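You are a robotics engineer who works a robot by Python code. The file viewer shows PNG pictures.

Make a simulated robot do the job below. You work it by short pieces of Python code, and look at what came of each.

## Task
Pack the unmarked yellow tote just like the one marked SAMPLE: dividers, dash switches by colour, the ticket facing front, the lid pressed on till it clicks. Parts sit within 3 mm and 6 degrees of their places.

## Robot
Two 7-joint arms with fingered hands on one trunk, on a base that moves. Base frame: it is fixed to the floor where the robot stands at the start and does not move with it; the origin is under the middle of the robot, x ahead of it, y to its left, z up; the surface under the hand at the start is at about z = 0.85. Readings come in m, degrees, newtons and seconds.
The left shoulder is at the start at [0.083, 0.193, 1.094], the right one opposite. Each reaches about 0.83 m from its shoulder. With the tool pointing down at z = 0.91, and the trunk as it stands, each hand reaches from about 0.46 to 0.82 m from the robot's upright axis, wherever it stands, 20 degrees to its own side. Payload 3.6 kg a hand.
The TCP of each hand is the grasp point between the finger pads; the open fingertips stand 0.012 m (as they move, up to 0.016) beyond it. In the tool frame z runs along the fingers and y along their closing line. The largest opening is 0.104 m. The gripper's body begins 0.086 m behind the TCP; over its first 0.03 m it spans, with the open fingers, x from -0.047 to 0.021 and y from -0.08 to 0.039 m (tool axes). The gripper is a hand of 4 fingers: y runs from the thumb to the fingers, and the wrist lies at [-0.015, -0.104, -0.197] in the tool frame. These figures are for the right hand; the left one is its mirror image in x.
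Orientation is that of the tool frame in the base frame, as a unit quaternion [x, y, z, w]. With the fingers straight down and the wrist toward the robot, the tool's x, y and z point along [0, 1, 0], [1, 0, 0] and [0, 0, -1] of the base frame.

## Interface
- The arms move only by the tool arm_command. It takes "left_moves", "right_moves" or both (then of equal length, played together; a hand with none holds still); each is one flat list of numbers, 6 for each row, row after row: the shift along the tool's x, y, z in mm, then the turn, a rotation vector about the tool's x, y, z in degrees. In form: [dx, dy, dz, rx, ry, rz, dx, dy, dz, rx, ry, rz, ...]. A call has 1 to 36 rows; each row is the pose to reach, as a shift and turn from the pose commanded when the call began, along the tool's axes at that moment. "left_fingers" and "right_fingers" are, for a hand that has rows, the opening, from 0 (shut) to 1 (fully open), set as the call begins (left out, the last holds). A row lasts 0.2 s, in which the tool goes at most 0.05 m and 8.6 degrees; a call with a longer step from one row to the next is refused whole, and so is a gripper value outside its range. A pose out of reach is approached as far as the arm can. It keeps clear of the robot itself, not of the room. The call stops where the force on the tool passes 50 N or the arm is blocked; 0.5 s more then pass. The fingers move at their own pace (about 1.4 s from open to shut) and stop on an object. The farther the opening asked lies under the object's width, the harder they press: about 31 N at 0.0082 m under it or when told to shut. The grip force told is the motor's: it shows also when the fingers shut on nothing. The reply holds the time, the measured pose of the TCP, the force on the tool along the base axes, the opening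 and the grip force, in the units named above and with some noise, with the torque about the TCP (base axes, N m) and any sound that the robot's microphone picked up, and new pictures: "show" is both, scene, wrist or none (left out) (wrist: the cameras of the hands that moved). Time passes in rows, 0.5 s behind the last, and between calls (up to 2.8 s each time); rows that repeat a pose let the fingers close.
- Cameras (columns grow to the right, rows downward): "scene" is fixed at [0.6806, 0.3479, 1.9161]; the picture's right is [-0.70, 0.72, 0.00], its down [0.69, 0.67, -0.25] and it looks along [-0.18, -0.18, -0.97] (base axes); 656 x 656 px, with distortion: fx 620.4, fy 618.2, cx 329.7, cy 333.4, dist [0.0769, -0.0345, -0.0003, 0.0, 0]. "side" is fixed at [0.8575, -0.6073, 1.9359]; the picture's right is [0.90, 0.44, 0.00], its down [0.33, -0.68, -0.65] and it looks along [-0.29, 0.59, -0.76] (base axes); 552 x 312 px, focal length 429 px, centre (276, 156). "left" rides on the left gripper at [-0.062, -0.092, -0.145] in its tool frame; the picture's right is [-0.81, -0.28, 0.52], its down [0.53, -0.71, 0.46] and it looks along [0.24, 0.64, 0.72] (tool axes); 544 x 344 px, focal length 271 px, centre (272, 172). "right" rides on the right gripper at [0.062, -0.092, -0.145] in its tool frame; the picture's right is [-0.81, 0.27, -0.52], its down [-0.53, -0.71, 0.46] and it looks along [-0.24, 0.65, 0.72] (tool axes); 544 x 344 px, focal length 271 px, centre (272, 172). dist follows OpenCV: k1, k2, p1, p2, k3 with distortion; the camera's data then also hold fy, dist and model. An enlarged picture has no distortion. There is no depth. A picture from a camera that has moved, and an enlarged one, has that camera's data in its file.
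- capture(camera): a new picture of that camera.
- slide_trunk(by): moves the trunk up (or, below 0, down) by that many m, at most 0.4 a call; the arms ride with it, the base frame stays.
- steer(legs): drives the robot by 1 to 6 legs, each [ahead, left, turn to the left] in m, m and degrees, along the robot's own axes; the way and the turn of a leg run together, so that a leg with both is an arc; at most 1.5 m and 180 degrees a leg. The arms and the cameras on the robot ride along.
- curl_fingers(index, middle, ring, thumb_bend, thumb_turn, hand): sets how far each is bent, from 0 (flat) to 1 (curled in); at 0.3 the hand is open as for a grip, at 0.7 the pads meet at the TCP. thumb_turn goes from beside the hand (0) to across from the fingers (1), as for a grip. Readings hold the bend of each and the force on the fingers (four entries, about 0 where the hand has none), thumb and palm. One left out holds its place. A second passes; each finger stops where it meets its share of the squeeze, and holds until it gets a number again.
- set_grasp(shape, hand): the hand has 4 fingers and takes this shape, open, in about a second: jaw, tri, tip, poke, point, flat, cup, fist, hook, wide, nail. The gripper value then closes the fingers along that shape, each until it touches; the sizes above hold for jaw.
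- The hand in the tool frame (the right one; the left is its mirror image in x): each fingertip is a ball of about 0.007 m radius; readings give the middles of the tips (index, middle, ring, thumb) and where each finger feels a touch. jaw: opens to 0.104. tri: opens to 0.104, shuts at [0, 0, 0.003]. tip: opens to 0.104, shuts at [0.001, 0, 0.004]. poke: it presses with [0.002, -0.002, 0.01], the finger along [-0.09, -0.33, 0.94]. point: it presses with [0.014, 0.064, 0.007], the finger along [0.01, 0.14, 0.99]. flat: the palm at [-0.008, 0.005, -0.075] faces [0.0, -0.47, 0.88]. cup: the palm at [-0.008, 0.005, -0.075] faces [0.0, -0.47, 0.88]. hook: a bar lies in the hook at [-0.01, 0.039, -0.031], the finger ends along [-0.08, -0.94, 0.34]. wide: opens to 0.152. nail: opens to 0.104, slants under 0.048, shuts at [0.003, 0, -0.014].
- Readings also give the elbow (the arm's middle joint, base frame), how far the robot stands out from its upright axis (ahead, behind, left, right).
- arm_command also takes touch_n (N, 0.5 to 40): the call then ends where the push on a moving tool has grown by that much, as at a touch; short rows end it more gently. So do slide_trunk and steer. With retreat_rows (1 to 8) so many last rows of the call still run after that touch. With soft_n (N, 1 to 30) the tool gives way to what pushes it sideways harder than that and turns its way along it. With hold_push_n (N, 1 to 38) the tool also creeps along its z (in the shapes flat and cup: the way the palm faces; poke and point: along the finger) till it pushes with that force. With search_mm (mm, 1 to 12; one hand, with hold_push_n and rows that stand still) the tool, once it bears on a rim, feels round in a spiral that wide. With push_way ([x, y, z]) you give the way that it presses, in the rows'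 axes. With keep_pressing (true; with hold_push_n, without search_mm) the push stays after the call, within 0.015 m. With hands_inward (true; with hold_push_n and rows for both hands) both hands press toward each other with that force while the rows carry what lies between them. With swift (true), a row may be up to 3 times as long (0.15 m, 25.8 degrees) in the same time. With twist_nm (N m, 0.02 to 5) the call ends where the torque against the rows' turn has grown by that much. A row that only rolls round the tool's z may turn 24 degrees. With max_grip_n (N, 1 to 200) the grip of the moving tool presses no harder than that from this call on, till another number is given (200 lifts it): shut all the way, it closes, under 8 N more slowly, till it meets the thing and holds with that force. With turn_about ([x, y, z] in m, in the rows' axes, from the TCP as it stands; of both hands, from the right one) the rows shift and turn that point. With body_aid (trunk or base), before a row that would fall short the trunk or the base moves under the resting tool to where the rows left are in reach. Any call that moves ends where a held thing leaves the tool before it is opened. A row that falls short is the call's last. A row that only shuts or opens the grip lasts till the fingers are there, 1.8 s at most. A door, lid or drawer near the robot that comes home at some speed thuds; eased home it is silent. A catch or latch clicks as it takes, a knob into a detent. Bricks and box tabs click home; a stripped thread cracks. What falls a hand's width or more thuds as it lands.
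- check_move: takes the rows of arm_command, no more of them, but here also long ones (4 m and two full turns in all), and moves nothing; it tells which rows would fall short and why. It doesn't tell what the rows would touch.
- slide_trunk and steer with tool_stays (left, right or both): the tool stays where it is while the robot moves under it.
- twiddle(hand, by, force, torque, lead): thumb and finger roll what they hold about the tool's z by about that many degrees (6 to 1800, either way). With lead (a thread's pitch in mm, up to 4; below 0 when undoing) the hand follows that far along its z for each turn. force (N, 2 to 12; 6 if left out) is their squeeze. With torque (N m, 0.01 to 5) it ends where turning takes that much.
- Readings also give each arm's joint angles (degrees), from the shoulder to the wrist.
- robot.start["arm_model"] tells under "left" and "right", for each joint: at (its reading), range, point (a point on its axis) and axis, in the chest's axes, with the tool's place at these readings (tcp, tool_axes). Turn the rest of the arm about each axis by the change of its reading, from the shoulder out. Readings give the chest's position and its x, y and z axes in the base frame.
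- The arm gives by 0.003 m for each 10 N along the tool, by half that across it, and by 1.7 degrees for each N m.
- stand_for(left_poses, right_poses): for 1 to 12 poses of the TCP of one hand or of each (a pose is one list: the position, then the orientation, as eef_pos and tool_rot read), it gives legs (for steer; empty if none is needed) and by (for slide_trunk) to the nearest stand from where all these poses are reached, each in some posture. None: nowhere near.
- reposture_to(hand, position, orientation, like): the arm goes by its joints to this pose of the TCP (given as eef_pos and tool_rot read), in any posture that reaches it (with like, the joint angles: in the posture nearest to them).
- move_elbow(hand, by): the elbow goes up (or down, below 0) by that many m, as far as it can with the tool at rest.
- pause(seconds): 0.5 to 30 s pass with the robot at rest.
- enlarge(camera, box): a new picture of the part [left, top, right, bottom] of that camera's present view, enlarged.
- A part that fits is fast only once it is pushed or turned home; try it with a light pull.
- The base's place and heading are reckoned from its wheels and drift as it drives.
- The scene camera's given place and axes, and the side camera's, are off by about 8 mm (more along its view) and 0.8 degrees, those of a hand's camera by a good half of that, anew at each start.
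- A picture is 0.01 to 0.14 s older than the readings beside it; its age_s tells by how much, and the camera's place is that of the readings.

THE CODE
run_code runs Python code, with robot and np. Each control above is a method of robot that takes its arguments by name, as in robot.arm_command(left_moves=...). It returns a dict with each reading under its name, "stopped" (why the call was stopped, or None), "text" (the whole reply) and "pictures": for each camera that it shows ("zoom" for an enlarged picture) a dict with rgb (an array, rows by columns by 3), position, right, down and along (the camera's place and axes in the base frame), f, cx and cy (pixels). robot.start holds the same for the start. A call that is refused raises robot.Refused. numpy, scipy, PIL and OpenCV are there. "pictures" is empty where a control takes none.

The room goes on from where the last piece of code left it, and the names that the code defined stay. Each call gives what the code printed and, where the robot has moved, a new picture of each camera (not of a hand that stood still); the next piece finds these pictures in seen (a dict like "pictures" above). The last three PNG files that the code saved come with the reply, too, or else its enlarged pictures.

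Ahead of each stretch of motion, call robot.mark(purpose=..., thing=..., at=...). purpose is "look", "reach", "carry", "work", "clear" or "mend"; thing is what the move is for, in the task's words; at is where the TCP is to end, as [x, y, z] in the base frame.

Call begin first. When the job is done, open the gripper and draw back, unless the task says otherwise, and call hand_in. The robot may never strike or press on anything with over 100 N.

Request:
begin()

```text
The code runs in /workdir/runs/start0.
time_s: 0.0
left_eef_pos: [0.4473, 0.3722, 1.0935]
left_tool_rot: [0.707, 0.707, 0.001, 0.0]
left_force: [0.1, 0.5, -0.3]
left_ft_torque: [0.02, 0.0, -0.01]
left_finger_gap: 0.1035
left_finger_force: 0.0
left_shape: jaw
left_bend: [0.3, 0.3, 0.3, 0.3, 0.97]
left_finger forces: [0.0, 0.0, 0.1, 0.0, 0.0, 0.0]
left_fingertips: [[-0.0064, 0.0571, 0.0031], [0.0108, 0.0591, 0.0031], [0.0288, 0.0603, 0.0001], [0.0002, -0.0593, 0.0025]]
left_joint angles: [93.8, 72.0, -12.1, 113.2, 79.3, -107.8, 27.1]
left_elbow: [0.1871, 0.4903, 1.0705]
right_eef_pos: [0.5797, -0.043, 1.1879]
right_tool_rot: [0.707, 0.707, 0.0, 0.0]
right_force: [-0.7, 0.2, 0.6]
right_ft_torque: [0.02, 0.02, 0.0]
right_finger_gap: 0.1036
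right_finger_force: 0.1
right_shape: jaw
right_bend: [0.3, 0.3, 0.3, 0.3, 0.97]
right_finger forces: [0.0, 0.1, 0.1, 0.1, 0.0, 0.0]
right_fingertips: [[0.0066, 0.0578, 0.0035], [-0.0113, 0.0591, 0.0041], [-0.0282, 0.0587, -0.0003], [-0.0002, -0.0585, 0.0021]]
right_joint angles: [149.8, 20.0, -74.1, 76.6, -102.4, 99.6, -125.7]
right_elbow: [0.3473, -0.2711, 1.2365]
trunk travel left (down, up): [-0.325, 0.211]
robot x, y, heading: [0.0008, 0.0004, -0.1]
stands out: [0.656, 0.279, 0.56, 0.347]
chest position: [0.0666, 0.0003, 1.104]
chest axes: [[0.8388, 0.0, -0.5444], [0.0, 1.0, 0.0], [0.5444, 0.0, 0.8388]]
at 0 s; pictures: scene, right, left, side
```

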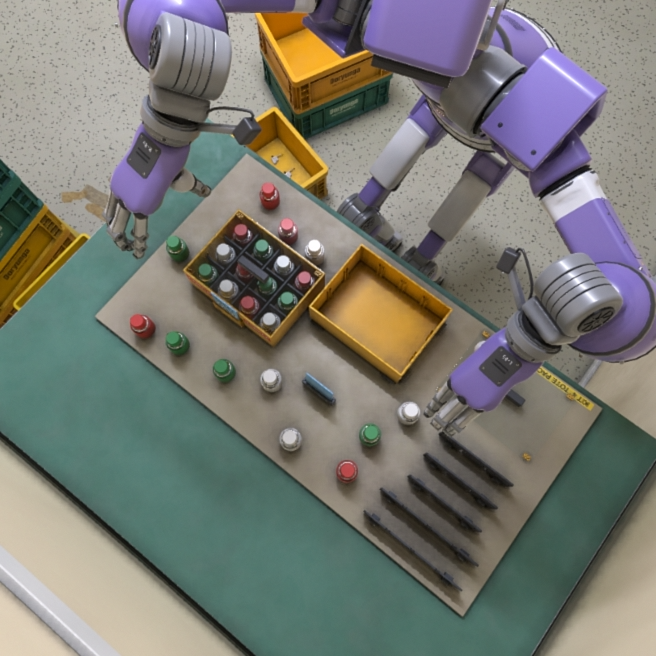

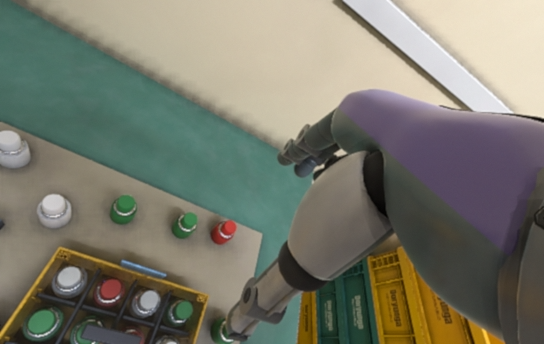

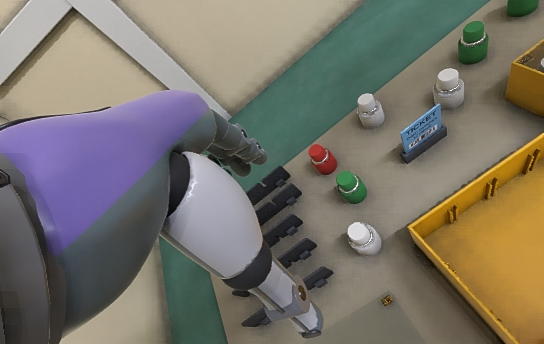

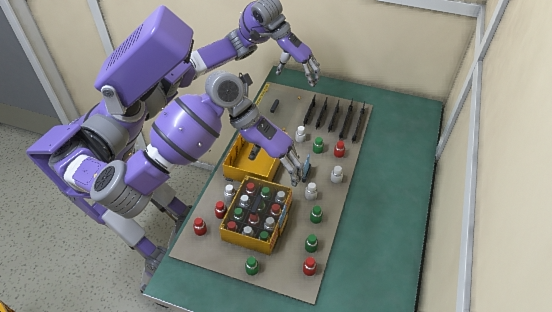

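```python
import numpy as np, cv2, json
from PIL import Image
print(robot.start.keys())
for k,v in robot.start['pictures'].items():
    print(k,{a:(b if a!='rgb' else b.shape) for a,b in v.items()})
print(json.dumps(robot.start['arm_model'],default=lambda x: np.asarray(x).tolist()))
def zoom(cam,box,name=None):
    r=robot.enlarge(camera=cam,box=box)
    p=r['pictures']['zoom']
    if name: Image.fromarray(p['rgb']).save(name)
    return p
Z={}
Z['s1']=zoom('scene',[175,200,335,360],'s1.png')
Z['s2']=zoom('scene',[300,235,460,395],'s2.png')
Z['s3']=zoom('scene',[350,420,530,600],'s3.png')
print({a:(b if a!='rgb' else b.shape) for a,b in Z['s1'].items()})
```

```text
dict_keys(['stopped', 'text', 'time_s', 'left_eef_pos', 'left_tool_rot', 'left_force', 'left_ft_torque', 'left_finger_gap', 'left_finger_force', 'left_shape', 'left_bend', 'left_finger forces', 'left_fingertips', 'left_joint angles', 'left_elbow', 'right_eef_pos', 'right_tool_rot', 'right_force', 'right_ft_torque', 'right_finger_gap', 'right_finger_force', 'right_shape', 'right_bend', 'right_finger forces', 'right_fingertips', 'right_joint angles', 'right_elbow', 'trunk travel left (down, up)', 'robot x, y, heading', 'stands out', 'chest position', 'chest axes', 'pictures', 'arm_model'])
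scene {'position': array([0.6806, 0.3479, 1.9161]), 'right': array([-0.6964,  0.7176,  0.    ]), 'down': array([ 0.6939,  0.6734, -0.2548]), 'along': array([-0.1829, -0.1775, -0.967 ]), 'f': 620.4, 'cx': 329.7, 'cy': 333.4, 'fy': 618.2, 'dist': array([ 0.0769, -0.0345, -0.0003,  0.    ,  0.    ]), 'model': 'radial', 'age_s': 0.016, 'rgb': (656, 656, 3)}
right {'position': array([0.4874, 0.0193, 1.333 ]), 'right': array([ 0.274 , -0.8109,  0.5171]), 'down': array([-0.7118, -0.5326, -0.4579]), 'along': array([ 0.6467, -0.2425, -0.7231]), 'f': 271.4, 'cx': 272.0, 'cy': 172.0, 'age_s': 0.014, 'rgb': (344, 544, 3)}
left {'position': array([0.3561, 0.3093, 1.2378]), 'right': array([-0.2759, -0.8101, -0.5173]), 'down': array([-0.7131,  0.5333, -0.4549]), 'along': array([ 0.6445,  0.2433, -0.7248]), 'f': 271.4, 'cx': 272.0, 'cy': 172.0, 'age_s': 0.015, 'rgb': (344, 544, 3)}
side {'position': array([ 0.8575, -0.6073,  1.9359]), 'right': array([0.8988, 0.4384, 0.    ]), 'down': array([ 0.3322, -0.681 , -0.6526]), 'along': array([-0.2861,  0.5865, -0.7577]), 'f': 428.6, 'cx': 276.0, 'cy': 156.0, 'age_s': 0.022, 'rgb': (312, 552, 3)}
{"left": {"at": [93.76, 71.97, -12.08, 113.16, 79.27, -107.84, 27.06], "range": [[-66.0, 170.0], [-23.0, 147.0], [-147.0, 147.0], [2.0, 144.0], [-164.0, 164.0], [-115.0, 115.0], [-172.0, 172.0]], "point": [[0.02, 0.1246, 0.0], [0.02, 0.1926, 0.0], [0.0489, 0.2816, 0.0019], [0.1203, 0.4874, 0.0352], [0.1303, 0.4722, 0.1301], [0.1307, 0.3873, 0.3066], [0.1824, 0.3873, 0.2878]], "axis": [[0.0, -1.0, 0.0], [-0.0656, 0.0, 0.9978], [-0.3089, -0.9509, -0.0203], [0.9416, -0.3027, -0.1479], [-0.0022, 0.4335, -0.9012], [-0.1557, -0.8903, -0.4279], [-0.9396, -0.0001, 0.3422]], "slides": [false, false, false, false, false, false, false], "tcp": [0.3257, 0.3723, 0.198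], "tool_axes": [[0.0, 1.0, 0.0004], [0.8388, -0.0003, 0.5445], [0.5445, 0.0004, -0.8388]]}, "right": {"at": [149.77, 19.97, -74.09, 76.64, -102.4, 99.61, -125.71], "range": [[-66.0, 170.0], [-23.0, 147.0], [-147.0, 147.0], [2.0, 144.0], [-164.0, 164.0], [-115.0, 115.0], [-172.0, 172.0]], "point": [[0.02, -0.1246, 0.0], [0.02, -0.1926, 0.0], [0.0643, -0.2246, 0.076], [0.1656, -0.2728, 0.2657], [0.1831, -0.2148, 0.341], [0.1909, -0.0581, 0.4581], [0.2426, -0.0581, 0.4393]], "axis": [[0.0, -1.0, 0.0], [0.864, 0.0, -0.5035], [0.4732, -0.3416, 0.812], [-0.878, -0.2577, 0.4033], [0.0398, 0.8005, 0.598], [-0.2773, 0.5839, -0.763], [0.9398, -0.0001, -0.3416]], "slides": [false, false, false, false, false, false, false], "tcp": [0.386, -0.0431, 0.3496], "tool_axes": [[0.0002, 1.0, 0.0002], [0.8384, -0.0003, 0.545], [0.545, 0.0001, -0.8384]]}}
{'position': array([0.6806, 0.3479, 1.9161]), 'right': array([-0.6964,  0.7176,  0.    ]), 'down': array([ 0.6939,  0.6734, -0.2548]), 'along': array([-0.1829, -0.1775, -0.967 ]), 'f': 2542.6, 'cx': 632.5, 'cy': 546.6, 'age_s': 0.016, 'rgb': (656, 656, 3)}
at 0 s; pictures: s1.png, s2.png, s3.png
```

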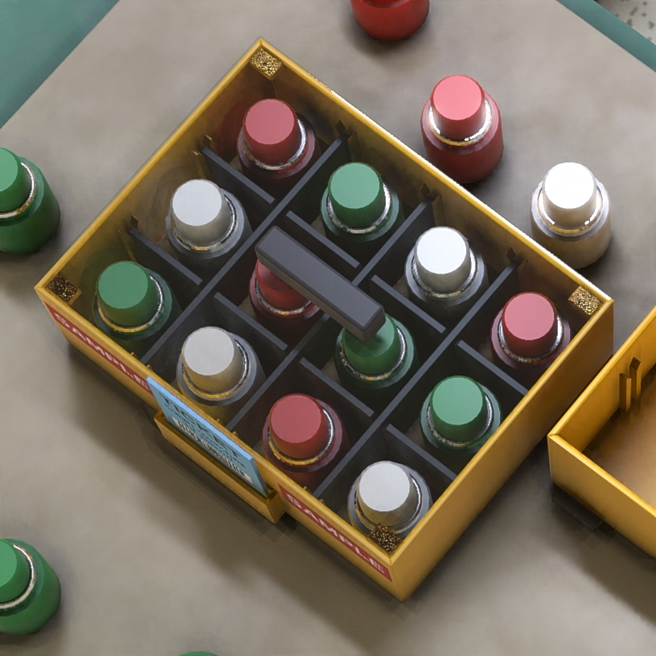

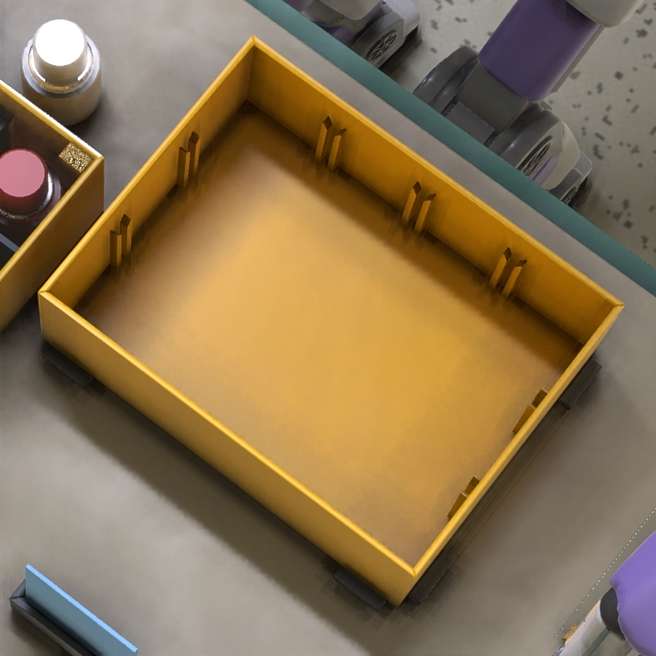

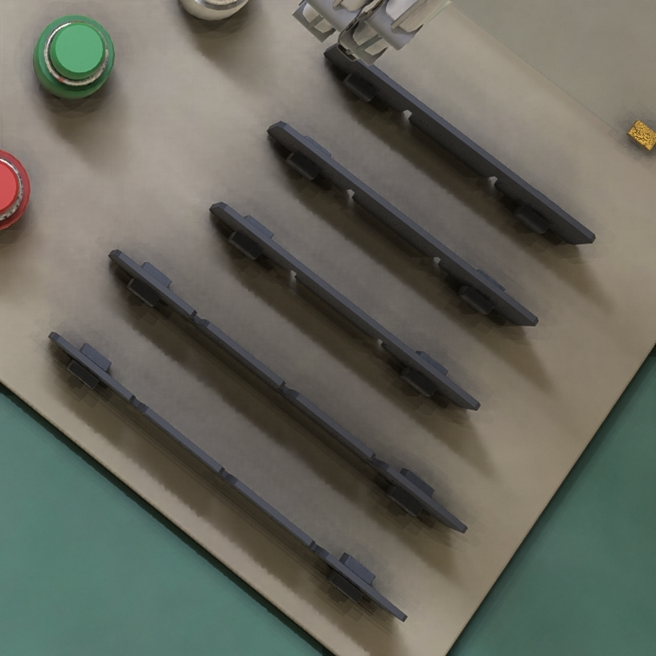

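```python
Z['s4']=zoom('scene',[440,310,620,490],'s4.png')
Z['d1']=zoom('side',[205,120,315,260],'d1.png')
Z['d2']=zoom('side',[245,70,375,170],'d2.png')
```

```text
at 0 s; pictures: s4.png, d1.png, d2.png
```

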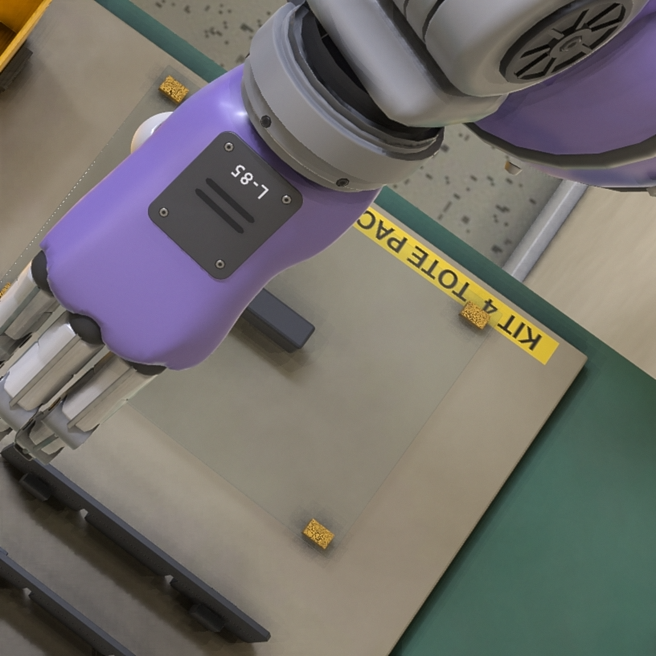

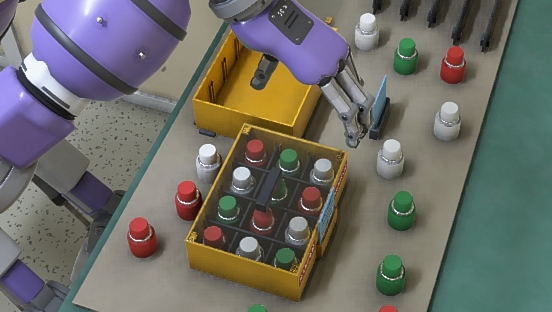

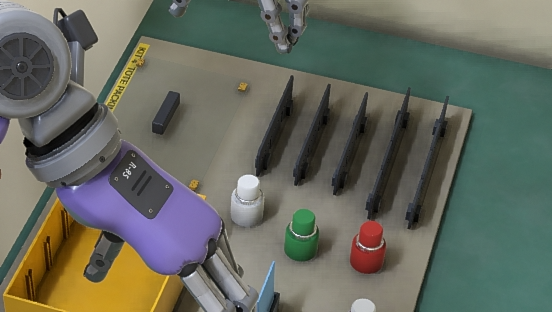

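```python
Z['l1']=zoom('left',[380,80,544,344],'l1.png')
Z['l2']=zoom('left',[220,150,420,344],'l2.png')
Z['r1']=zoom('right',[0,230,220,344],'r1.png')
```

```text
at 0 s; pictures: l1.png, l2.png, r1.png
```

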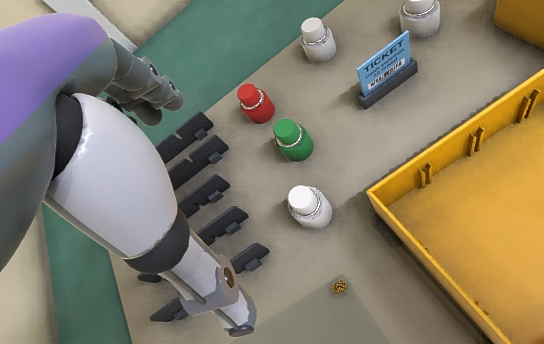

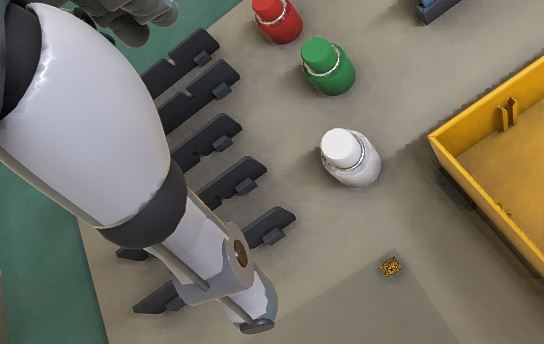

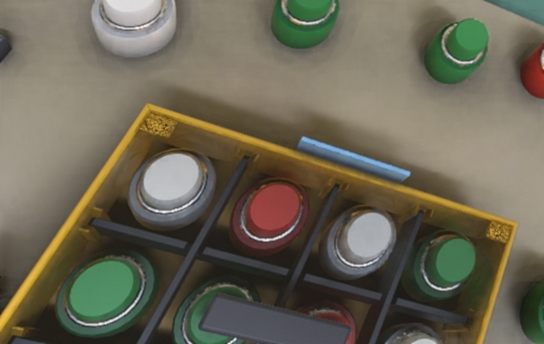

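```python
Z['d3']=zoom('side',[210,120,290,190],'d3.png')
Z['s5']=zoom('scene',[340,225,460,345],'s5.png')
Z['s6']=zoom('scene',[195,270,275,350],'s6.png')
```

```text
at 0 s; pictures: d3.png, s5.png, s6.png
```

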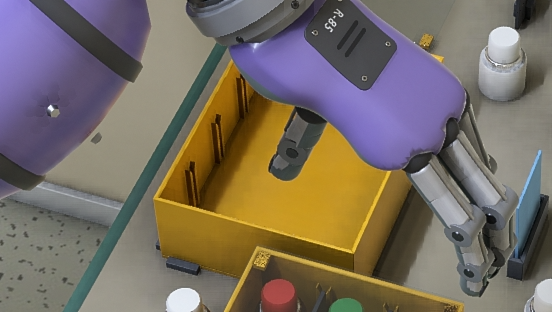

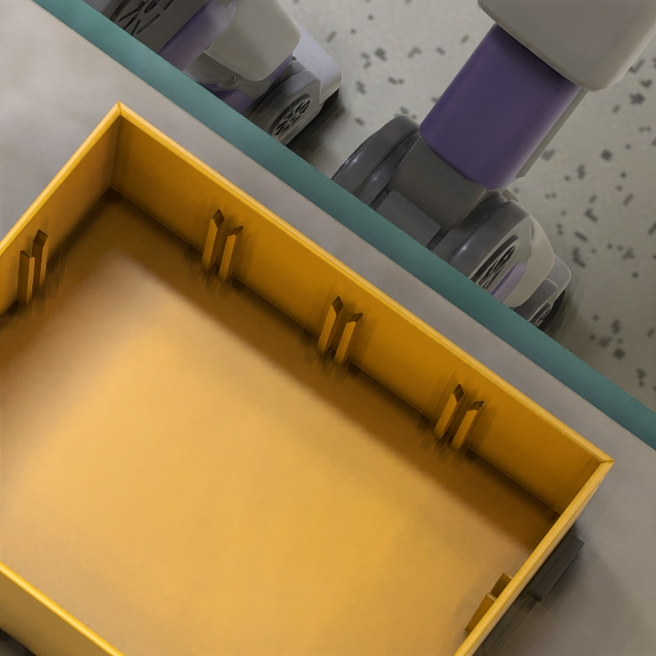

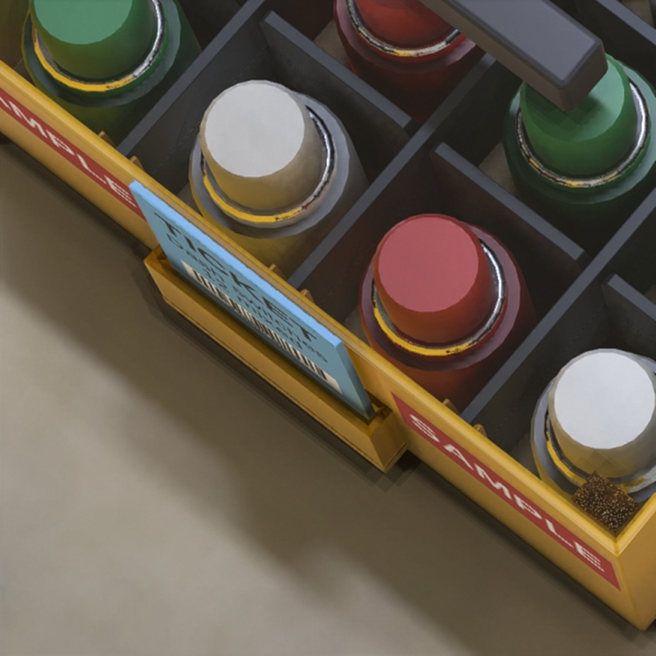

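```python
from scipy.spatial.transform import Rotation as Rot
from scipy.optimize import least_squares
np.set_printoptions(precision=4,suppress=True,linewidth=160)
def ray(p,uv):
    u,v=uv
    x=(u-p['cx'])/p['f']; y=(v-p['cy'])/p.get('fy',p['f'])
    if 'dist' in p and p['dist'] is not None:
        K=np.eye(3); 
        xy=cv2.undistortPoints(np.array([[[x,y]]],float),K,np.array(p['dist'],float))[0,0]; x,y=xy
    d=np.array(p['along'])+x*np.array(p['right'])+y*np.array(p['down'])
    return np.array(p['position'],float),d/np.linalg.norm(d)
def onz(p,uv,z):
    o,d=ray(p,uv); return o+d*(z-o[2])/d[2]
def tri(obs):
    A=np.zeros((3,3));b=np.zeros(3)
    rs=[ray(p,uv) for p,uv in obs]
    for o,d in rs:
        M=np.eye(3)-np.outer(d,d);A+=M;b+=M@o
    X=np.linalg.solve(A,b)
    return X,[round(1000*np.linalg.norm(np.cross(X-o,d)),1) for o,d in rs]
def proj(p,X):
    X=np.atleast_2d(X)-np.array(p['position'])
    x=X@np.array(p['right'])/(X@np.array(p['along'])); y=X@np.array(p['down'])/(X@np.array(p['along']))
    if 'dist' in p and p['dist'] is not None:
        k1,k2,p1,p2,k3=p['dist']; r2=x*x+y*y; g=1+k1*r2+k2*r2**2+k3*r2**3
        x,y=x*g+2*p1*x*y+p2*(r2+2*x*x), y*g+p1*(r2+2*y*y)+2*p2*x*y
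    return np.stack([x*p['f']+p['cx'],y*p.get('fy',p['f'])+p['cy']],-1)
print(tri([(Z['s2'],(253,37)),(Z['d3'],(154,199))]))
print(tri([(Z['s2'],(39,293)),(Z['d3'],(354,251))]))
print(tri([(Z['s2'],(414,575)),(Z['l1'],(367,191))]))
print(tri([(Z['s1'],(394,558)),(Z['r1'],(147,103)),(Z['d1'],(349,151))]))
print(tri([(Z['s1'],(35,288)),(Z['r1'],(518,223))]))
for uv in [(253,37), (624,305), (414,575), (39,293)]: print('tote',onz(Z['s2'],uv,0.915))
for uv in [(261,38), (613,300), (394,558), (35,288)]: print('sample',onz(Z['s1'],uv,0.915))
S0=robot.start['pictures']
for nm,uv in dict(r1=(268,190),r2=(287,225),w1=(314,246),g1=(175,243),r3=(139,322),g2=(175,339),g3=(222,367),w2=(270,377),w3=(289,438),g4=(370,433),w4=(409,410),r4=(346,470)).items():
    print(nm,onz(S0['scene'],uv,0.905))
for uv in [(247,152),(96,317),(463,616),(601,408)]: print('mat',onz(S0['scene'],uv,0.85))
for k in Z: print(k,Z[k]['f'],Z[k]['cx'],Z[k]['cy'],Z[k]['rgb'].shape, Z[k]['along'])
```

```text
(array([0.3326, 0.0883, 0.9011]), [np.float64(0.4), np.float64(0.4)])
(array([0.4807, 0.1047, 0.9066]), [np.float64(0.7), np.float64(0.7)])
(array([0.4626, 0.2953, 0.9218]), [np.float64(2.4), np.float64(2.4)])
(array([0.566 , 0.0989, 0.9106]), [np.float64(4.6), np.float64(3.5), np.float64(3.8)])
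(array([ 0.5873, -0.0929,  0.9241]), [np.float64(3.7), np.float64(3.7)])
tote [0.3377 0.0919 0.915 ]
tote [0.3175 0.2831 0.915 ]
tote [0.4612 0.2974 0.915 ]
tote [0.4817 0.1066 0.915 ]
sample [ 0.4402 -0.1079  0.915 ]
sample [0.4205 0.0841 0.915 ]
sample [0.5622 0.0979 0.915 ]
sample [ 0.585  -0.0932  0.915 ]
r1 [ 0.3754 -0.1018  0.905 ]
r2 [ 0.3995 -0.0297  0.905 ]
w1 [0.3947 0.0322 0.905 ]
g1 [ 0.5598 -0.1448  0.905 ]
r3 [ 0.6985 -0.0817  0.905 ]
g2 [ 0.6767 -0.0167  0.905 ]
g3 [0.6552 0.0745 0.905 ]
w2 [0.6118 0.1436 0.905 ]
w3 [0.6604 0.237  0.905 ]
g4 [0.5638 0.3251 0.905 ]
w4 [0.4923 0.3451 0.905 ]
r4 [0.6328 0.3376 0.905 ]
mat [ 0.3309 -0.2115  0.85  ]
mat [ 0.7457 -0.1658  0.85  ]
mat [0.6628 0.6209 0.85  ]
mat [0.2524 0.5747 0.85  ]
s1 2542.6 632.5 546.6 (656, 656, 3) [-0.1829 -0.1775 -0.967 ]
s2 2538.8 123.0 403.1 (656, 656, 3) [-0.1829 -0.1775 -0.967 ]
s3 2280.0 -73.7 -316.0 (656, 656, 3) [-0.1829 -0.1775 -0.967 ]
s4 2266.7 -394.7 85.5 (656, 656, 3) [-0.1829 -0.1775 -0.967 ]
d1 955.2 311.7 80.2 (312, 552, 3) [-0.2861  0.5865 -0.7577]
d2 1337.3 169.9 268.3 (312, 552, 3) [-0.2861  0.5865 -0.7577]
l1 353.7 189.6 119.9 (344, 544, 3) [ 0.6445  0.2433 -0.7248]
l2 481.3 186.9 39.0 (344, 544, 3) [ 0.6445  0.2433 -0.7248]
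r1 671.2 672.6 -81.3 (344, 544, 3) [ 0.6467 -0.2425 -0.7231]
d3 1910.4 391.9 160.5 (312, 552, 3) [-0.2861  0.5865 -0.7577]
s5 3385.6 -54.6 592.2 (656, 656, 3) [-0.1829 -0.1775 -0.967 ]
s6 5075.0 1100.1 519.6 (656, 656, 3) [-0.1829 -0.1775 -0.967 ]
at 0 s; pictures: none, as the robot has not moved
```

```python
R0=np.array([[0,1,0],[1,0,0],[0,0,-1.]])
def Rz(d): return Rot.from_euler('z',d,degrees=True).as_matrix()
def RT(yaw): return Rz(yaw)@R0
def q(R): return Rot.from_matrix(R).as_quat()
last=dict(robot.start)
def pose(h,r=None):
    r=r or last
    return np.array(r[h+'_eef_pos'],float),Rot.from_quat(r[h+'_tool_rot']).as_matrix()
def row(p0,R0_,p,R):
    return list(R0_.T@(np.array(p)-p0)*1000)+list(np.degrees(Rot.from_matrix(R0_.T@R).as_rotvec()))
p0,Ra=pose('left')
r=robot.check_move(left_moves=row(p0,Ra,[0.40,0.195,0.92],RT(0)))
print(r)
r=robot.check_move(left_moves=row(p0,Ra,[0.40,0.195,0.92],RT(-84)))
print(r['text'])
r=robot.check_move(left_moves=row(p0,Ra,[0.315,0.187,0.92],RT(6)))
print(r['text'])
print(robot.stand_for(left_poses=[[0.315,0.187,0.92,*q(RT(6))],[0.40,0.195,0.92,*q(RT(-84))],[0.62,0.5,0.89,*q(RT(6))],[0.34,0.46,0.87,*q(RT(6))]]))
```

```text
{'stopped': None, 'text': 'left hand would fall short: row 1 (row 1: joint 4 at its end (1 is at the shoulder); short by 0.063 m and 0.0 degrees; the last pose is in reach with the trunk moved by 0.1 m; with body_aid the robot looks for a place from which the rows are in reach)\nleft fingertips at the last pose, as now bent (base frame): [[0.457, 0.189, 0.917], [0.458, 0.206, 0.916], [0.459, 0.223, 0.92], [0.34, 0.195, 0.918]]', 'left hand would fall short': 'row 1 (row 1: joint 4 at its end (1 is at the shoulder); short by 0.063 m and 0.0 degrees; the last pose is in reach with the trunk moved by 0.1 m;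 with body_aid the robot looks for a place from which the rows are in reach)', 'left fingertips at the last pose, as now bent (base frame)': [[0.457, 0.189, 0.917], [0.458, 0.206, 0.916], [0.459, 0.223, 0.92], [0.34, 0.195, 0.918]], 'pictures': {}}
every row is in reach
left fingertips at the last pose, as now bent (base frame): [[0.4, 0.137, 0.917], [0.417, 0.137, 0.916], [0.434, 0.138, 0.92], [0.393, 0.254, 0.918]]
left hand would fall short: row 1 (row 1: joint 4 at its end (1 is at the shoulder); short by 0.143 m and 3.0 degrees; the last pose is in reach with the trunk moved by -0.2 m; with body_aid the robot looks for a place from which the rows are in reach)
left fingertips at the last pose, as now bent (base frame): [[0.373, 0.187, 0.917], [0.372, 0.204, 0.916], [0.371, 0.221, 0.92], [0.256, 0.181, 0.919]]
{'stopped': None, 'text': 'legs: []\nby: -0.2', 'legs': [], 'by': -0.2, 'pictures': {}}
at 0 s; pictures: scene, side
```

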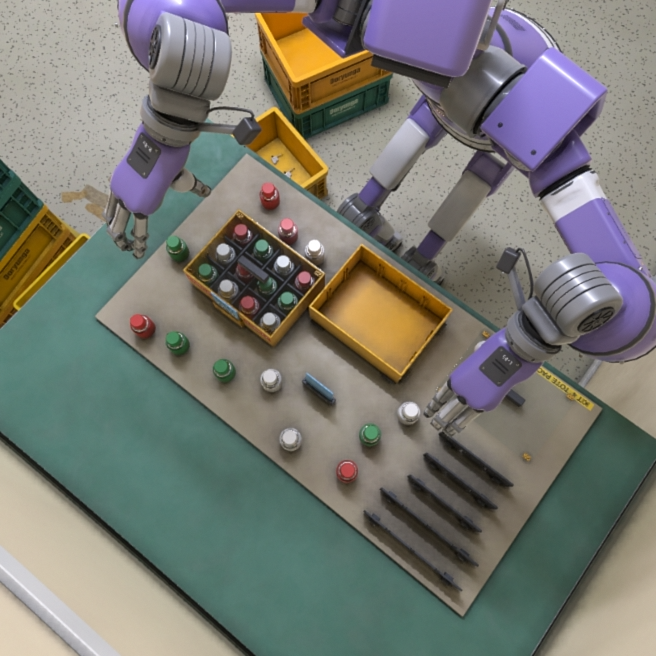

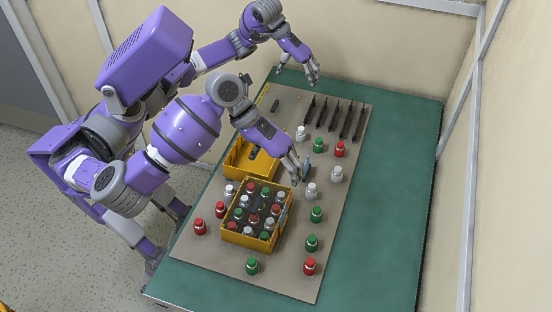

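```python
AM=robot.start['arm_model']
def fk_chest(h,qd):
    m=AM[h]; T=np.eye(4); pts=[]
    for i in range(7):
        a=np.array(m['axis'][i]);a=a/np.linalg.norm(a);p=np.array(m['point'][i])
        pts.append(T[:3,:3]@p+T[:3,3])
        Ri=Rot.from_rotvec(a*np.radians(qd[i]-m['at'][i])).as_matrix()
        Ti=np.eye(4);Ti[:3,:3]=Ri;Ti[:3,3]=p-Ri@p
        T=T@Ti
    P=T[:3,:3]@np.array(m['tcp'])+T[:3,3]
    Rm=T[:3,:3]@np.array(m['tool_axes']).T
    return P,Rm,np.array(pts)
CH_p=np.array(robot.start['chest position']);CH_R=np.array(robot.start['chest axes']).T
def fk(h,qd,cp=None,cR=None):
    cp=CH_p if cp is None else cp; cR=CH_R if cR is None else cR
    P,Rm,pts=fk_chest(h,qd)
    return cR@P+cp,cR@Rm,pts@cR.T+cp
for h in ['left','right']:
    print(fk(h,robot.start[h+'_joint angles']))
def ik(h,p,R,q0=None,cp=None,cR=None,w=0.02):
    m=AM[h];rg=np.array(m['range']);mid=rg.mean(1);half=(rg[:,1]-rg[:,0])/2
    q0=np.array(m['at'] if q0 is None else q0,float)
    def f(qd):
        P,Rm,_=fk(h,qd,cp,cR)
        return np.r_[(P-p)*1000,np.degrees(Rot.from_matrix(R.T@Rm).as_rotvec())*3,w*30*((qd-mid)/half)**3]
    s=least_squares(f,np.clip(q0,rg[:,0]+.1,rg[:,1]-.1),bounds=(rg[:,0],rg[:,1]),max_nfev=60,xtol=1e-4,ftol=1e-4)
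    e=np.linalg.norm(s.fun[:6]);marg=np.min(np.minimum(s.x-rg[:,0],rg[:,1]-s.x))
    return s.x,e,marg
import time
t=time.time()
for yaw in [6,-39,-84,51]:
    print('yaw',yaw)
    for x in [0.40,0.46,0.52,0.6,0.7,0.8]:
        s=''
        for y in [-0.2,-0.1,0,0.1,0.2,0.3,0.4,0.5]:
            qq,e,mg=ik('left',np.array([x,y,0.91]),RT(yaw))
            s+=' %5.0f'%(mg if e<1 else -e)
        print(x,s)
print(time.time()-t)
```

```text
(array([0.4475, 0.3724, 1.093 ]), array([[ 0.0003,  1.    ,  0.0011],
       [ 1.    , -0.0004,  0.0003],
       [ 0.0002,  0.0011, -1.    ]]), array([[0.0834, 0.1249, 1.0931],
       [0.0834, 0.1929, 1.0931],
       [0.1086, 0.2819, 1.079 ],
       [0.1866, 0.4878, 1.0682],
       [0.2466, 0.4725, 1.1424],
       [0.3429, 0.3875, 1.2902],
       [0.3761, 0.3875, 1.2463]]))
(array([ 0.5809, -0.0432,  1.1874]), array([[ 0.0014,  0.9999,  0.0011],
       [ 1.    , -0.0015,  0.0008],
       [ 0.0007,  0.0011, -0.9999]]), array([[ 0.0834, -0.1243,  1.0931],
       [ 0.0834, -0.1923,  1.0931],
       [ 0.1619, -0.2243,  1.1328],
       [ 0.35  , -0.2727,  1.2368],
       [ 0.4058, -0.2147,  1.2905],
       [ 0.4762, -0.0582,  1.3846],
       [ 0.5094, -0.0582,  1.3407]]))
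yaw 6
0.4      7    20     9    -8   -19    -2    12    30
0.46      9    22    19     9     6    11    22    39
0.52      9    25    26    22    20    24    34    51
0.6      4    25    23    25    27    38    38    41
0.7    -30    11    30    33    36    36    39    23
0.8    -84   -49   -25   -10    -6   -12   -29   -56
yaw -39
0.4     22    18     6     1     4    14    30    41
0.46     23    29    18    14    16    25    40    40
0.52     22    40    32    27    30    38    40    32
0.6     17    35    45    43    41    38    39    32
0.7    -18    19    35    43    39    38    -7   -39
0.8    -80   -52   -34   -27   -30   -43   -64   -93
yaw -84
0.4     28    29    20    17    21    32    28    14
0.46     26    42    34    31    35    30    20    12
0.52     22    39    41    35    32    28    21     3
0.6      8    29    39    32    28    24    -3   -38
0.7    -51   -28   -15   -11   -17   -33   -57   -87
0.8   -112   -89   -76   -73   -78   -91  -112  -140
yaw 51
0.4    -18    11    13    10     1     0     7    20
0.46    -17    12    15    13    10    10    19    31
0.52    -23    12    15    15    13    10    12    29
0.6    -40     6    16    17    12    18    14    25
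0.7    -75   -31     7    21    22    17    26    34
0.8   -122   -84   -56   -36   -25   -24   -33   -53
60.487449645996094
at 0 s; pictures: none, as the robot has not moved
```

```python
def zat(cam,X,half,name=None,base=None):
    p=(base or robot.capture(camera=cam)['pictures'][cam])
    u,v=proj(p,X)[0]
    H,W=p['rgb'].shape[:2]
    hy=half*H/W
    u=min(max(u,half),W-half); v=min(max(v,hy),H-hy)
    return zoom(cam,[int(round(u-half)),int(round(v-hy)),int(round(u+half)),int(round(v+hy))],name)
def crop(p,X,half,scale=2):
    u,v=proj(p,X)[0]; u=int(u);v=int(v)
    im=Image.fromarray(p['rgb']).crop((u-half,v-half,u+half,v+half)).resize((2*half*scale,2*half*scale),Image.BICUBIC)
    return im
Z['d4']=zat('side',[0.42,-0.02,0.89],46,'d4.png',S0['side'])
Z['l3']=zat('left',[0.53,0.34,0.88],46,'l3.png',S0['left'])
Z['l4']=zat('left',[0.56,0.21,0.88],46,'l4.png',S0['left'])
for uv in [(656,435),(525,656),(656,470),(540,656)]: print(onz(S0['scene'],uv,0.845))
for uv in [(271,68),(442,101),(425,250),(142,293)]: print(onz(S0['side'],uv,0.845))
```

```text
[0.2234 0.6681 0.845 ]
[0.6385 0.7258 0.845 ]
[0.2704 0.7023 0.845 ]
[0.6223 0.742  0.845 ]
[0.2195 0.6541 0.845 ]
[0.8889 0.7583 0.845 ]
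[0.9777 0.1066 0.845 ]
[ 0.3371 -0.3457  0.845 ]
at 0 s; pictures: d4.png, l3.png, l4.png
```

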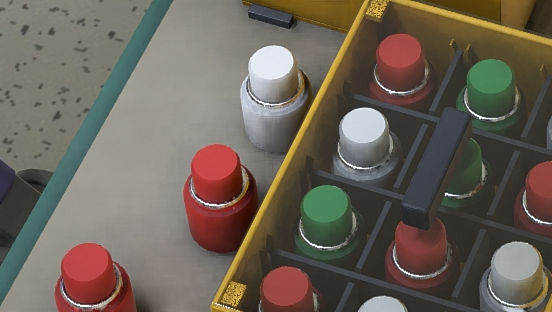

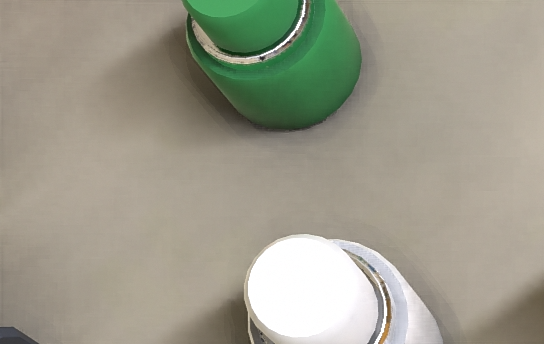

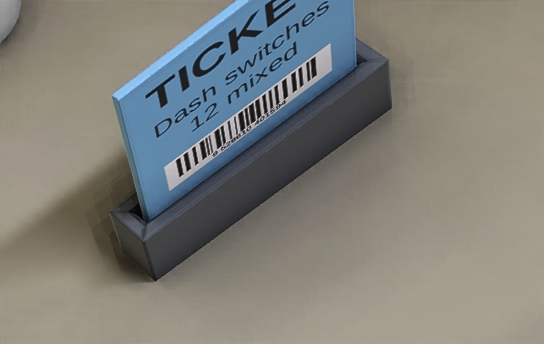

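```python
from scipy.ndimage import map_coordinates, gaussian_filter
def grads(p,sig=1.2):
    key='_g%.1f'%sig
    if key not in p:
        im=p['rgb'].astype(np.float32)
        p[key]=(np.stack([gaussian_filter(im[...,c],sig,order=(0,1)) for c in range(3)],-1),np.stack([gaussian_filter(im[...,c],sig,order=(1,0)) for c in range(3)],-1))
    return p[key]
def samp(g,uv):
    sh=uv.shape[:-1]; m=(uv.reshape(-1,2)-0.5).astype(np.float32)
    n=len(m); pad=(-n)%1000
    m=np.r_[m,np.zeros((pad,2),np.float32)].reshape(-1,1000,2)
    o=cv2.remap(g,m[...,0].copy(),m[...,1].copy(),cv2.INTER_LINEAR,borderMode=cv2.BORDER_CONSTANT)
    return o.reshape(-1,3)[:n].reshape(*sh,3)
def circle3(X,r,n=72,Rm=None):
    a=np.linspace(0,2*np.pi,n,endpoint=False)
    c=np.stack([r*np.cos(a),r*np.sin(a),0*a],-1)
    if Rm is not None: c=c@Rm.T
    return np.array(X)+c
def fit_circle(p,X,r,rng=30,clip=5.0,scales=(1.0,),Rm=None):
    gx,gy=grads(p)
    uv=proj(p,circle3(X,r,Rm=Rm)); c=proj(p,X)[0]
    t=np.roll(uv,-1,0)-np.roll(uv,1,0); nrm=np.stack([t[:,1],-t[:,0]],-1); nrm/=np.linalg.norm(nrm,axis=1,keepdims=True)
    def score(offs,s):
        P=(c+(uv-c)*s)[None]+offs[:,None]
        g=samp(gx,P)*nrm[None,:,0:1]+samp(gy,P)*nrm[None,:,1:2]
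        gt=samp(gx,P)*nrm[None,:,1:2]-samp(gy,P)*nrm[None,:,0:1]
        m=np.linalg.norm(g,axis=-1)-np.linalg.norm(gt,axis=-1)
        return (np.sign(m)*np.log1p(np.abs(m)/clip*3)).mean(1)
    best=None
    gr=np.arange(-rng,rng+.1,1.0); offs=np.stack(np.meshgrid(gr,gr),-1).reshape(-1,2)
    for s in scales:
        sc=score(offs,s); i=sc.argmax()
        if best is None or sc[i]>best[0]: best=(sc[i],offs[i],s)
    gr=np.arange(-1.5,1.51,.25); o2=np.stack(np.meshgrid(gr,gr),-1).reshape(-1,2)+best[1]
    for s in best[2]+np.arange(-.03,.031,.01):
        sc=score(o2,s); i=sc.argmax()
        if sc[i]>=best[0]: best=(sc[i],o2[i],s)
    return c+best[1],best[2],best[0],(c+(uv-c)*best[2])+best[1]
def tile(ims,cols,name):
    w=max(i.size[0] for i in ims);h=max(i.size[1] for i in ims)
    o=Image.new('RGB',(w*cols,h*((len(ims)+cols-1)//cols)))
    for k,i in enumerate(ims): o.paste(i,((k%cols)*w,(k//cols)*h))
    o.save(name)
def ov(p,curves,c,half,scale=1,col=(255,0,255)):
    u,v=int(c[0])-half,int(c[1])-half
    im=np.array(Image.fromarray(p['rgb']).crop((u,v,u+2*half,v+2*half)).resize((int(2*half*scale),int(2*half*scale)),Image.BICUBIC))
    for cu in curves:
        for x,y in cu:
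            cv2.circle(im,(int((x-u)*scale),int((y-v)*scale)),0,col,-1)
    return Image.fromarray(im)
SW={}
for nm,uv in dict(r1=(268,190),r2=(287,225),w1=(314,246),g1=(175,243),r3=(139,322),g2=(175,339),g3=(222,367),w2=(270,377),w3=(289,438),g4=(370,433),w4=(409,410),r4=(346,470)).items():
    SW[nm]=onz(S0['scene'],uv,0.905)
samp_uv={'Sr00':(269,124),'Sg01':(356,188),'Sw02':(441,252),'Sr03':(529,317),'Sw10':(197,205),'Sg13':(455,402),'Sg20':(124,287),'Sw21':(210,353),'Sr22':(297,420),'Sw23':(386,486)}
for nm,uv in samp_uv.items(): SW[nm]=onz(Z['s1'],uv,0.905)
OBS=[];ims=[]
for nm,X in SW.items():
    p=zat('scene',X,55,None,S0['scene'])
    c,s,sc,cu=fit_circle(p,X,0.0105,rng=14,scales=(.92,.96,1,1.04,1.08,1.12))
    OBS.append(('scene',nm,p,c)); ims.append(ov(p,[cu],c,90)); print(nm,c,round(s*10.5,2),round(sc,2))
    SW[nm]=onz(p,c,0.905)
tile(ims,6,'t.png')
```

```text
r1 [328.093  312.8501] 10.4 2.81
r2 [327.0383 320.6813] 10.29 3.08
w1 [329.3488 323.06  ] 10.6 3.07
g1 [313.7451 316.6775] 10.5 2.48
r3 [311.249 318.007] 10.6 2.51
g2 [311.0683 319.4648] 10.5 2.26
g3 [319.569  322.5544] 10.29 2.15
w2 [325.4008 323.8227] 10.4 2.7
w3 [330.2859 322.1864] 10.92 2.6
g4 [336.0852 325.9888] 10.4 2.59
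w4 [342.6224 329.4288] 10.4 2.61
r4 [337.0478 325.3328] 11.44 2.64
Sr00 [326.3163 325.1313] 10.5 3.09
Sg01 [326.5544 323.4888] 10.5 3.22
Sw02 [327.526  322.5325] 10.6 3.52
Sr03 [330.6947 323.5177] 10.5 3.39
Sw10 [327.42   323.8931] 10.5 3.25
Sg13 [333.413  327.6107] 10.4 3.18
Sg20 [326.1868 325.6115] 10.4 2.61
Sw21 [326.7944 325.818 ] 10.71 3.11
Sr22 [323.968  323.5351] 10.5 2.67
Sw23 [321.5965 325.9902] 10.71 3.21
at 0 s; pictures: t.png
```

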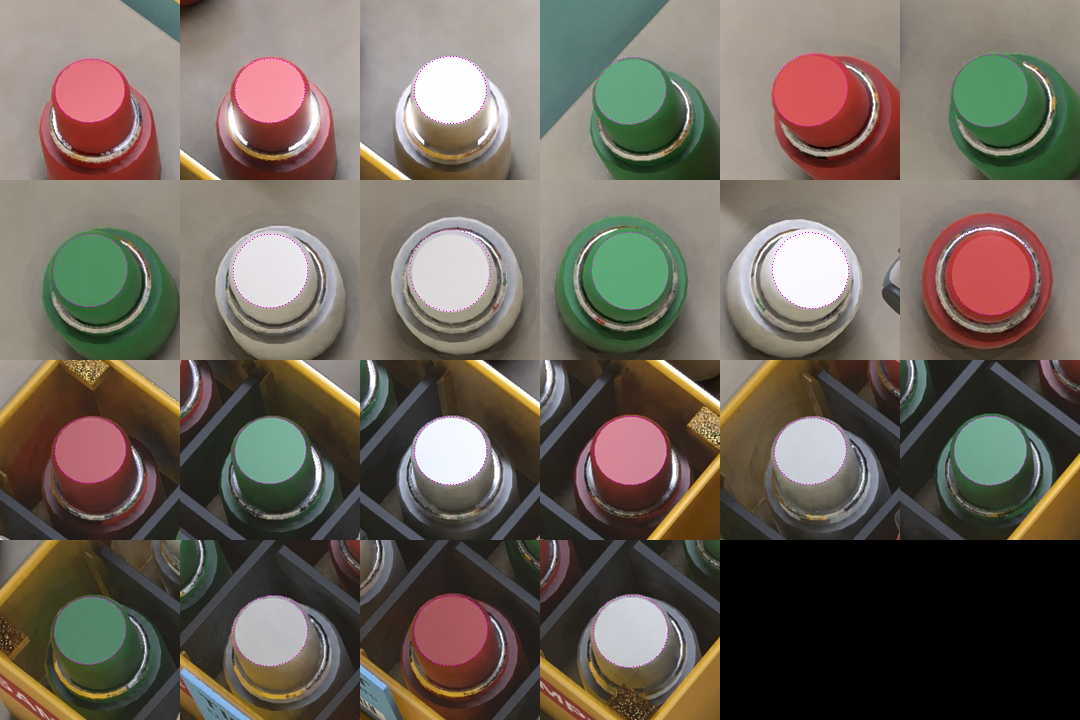

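```python
ims=[]
TMP={}
for cam,names in [('side',list(SW)),('left',['g3','w2','w3','r4','g4','w4']),('right',['w3','w2','g3','g2','r3','Sw23','Sr22','Sw21','Sg20','Sg13'])]:
    for nm in names:
        X=SW[nm]
        p=zat(cam,X,46 if cam=='side' else 60,None,S0[cam])
        c,s,sc,cu=fit_circle(p,X,0.0105,rng=24 if cam=='side' else 45,scales=(.96,1,1.04))
        TMP[(cam,nm)]=(cam,nm,p,c); ims.append(ov(p,[cu],c,60,1.25)); print(cam,nm,c-proj(p,X)[0],round(s*10.5,2),round(sc,2))
tile(ims,8,'t.png')
```

```text
side r1 [-7.5 25.5] 9.98 1.31
side r2 [-8.   25.25] 10.71 2.58
side w1 [-7.5 22. ] 10.92 3.12
side g1 [ 5.  25.5] 9.76 0.91
side r3 [11.75 24.  ] 10.82 2.22
side g2 [ 9.25 21.25] 10.71 2.04
side g3 [ 6.25 18.25] 10.71 1.88
side w2 [ 2.5 15.5] 10.71 2.69
side w3 [ 4.   11.75] 10.82 2.54
side g4 [-3.   11.25] 10.82 2.05
side w4 [-6.   11.25] 11.02 2.82
side r4 [1.  9.5] 10.92 2.07
side Sr00 [-0.25 20.  ] 10.82 2.7
side Sg01 [-0.75 17.75] 10.82 2.57
side Sw02 [-1.25 16.  ] 10.82 3.52
side Sr03 [-2.25 14.5 ] 10.71 2.54
side Sw10 [ 2.5 19. ] 10.82 3.34
side Sg13 [ 0.   13.75] 10.71 2.38
side Sg20 [ 5.5  18.25] 10.92 2.31
side Sw21 [ 4.75 15.75] 10.82 3.0
side Sr22 [ 3.75 14.25] 10.92 2.26
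side Sw23 [ 3.  12.5] 10.71 3.17
left g3 [ -8.25 -42.5 ] 10.5 2.22
left w2 [ -3.75 -38.25] 10.6 2.76
left w3 [-13.75 -27.25] 10.71 2.76
left r4 [-15.75 -17.5 ] 10.71 2.14
left g4 [ -4.5  -18.25] 10.82 1.93
left w4 [  5.5  -13.25] 11.24 2.41
right w3 [-26.75 -18.25] 10.82 1.62
right w2 [-9.75 -9.  ] 10.92 2.4
right g3 [  3.  -13.5] 10.92 1.77
right g2 [ 11.  -16.5] 10.82 2.06
right r3 [ 14.75 -18.  ] 10.71 2.33
right Sw23 [-1.5  -6.25] 10.92 2.93
right Sr22 [ 8.75 -6.5 ] 10.82 2.2
right Sw21 [15.5  -9.25] 10.82 2.7
right Sg20 [ 22.25 -10.25] 10.71 2.27
right Sg13 [-1.5   5.25] 10.92 2.54
at 0 s; pictures: t.png
```

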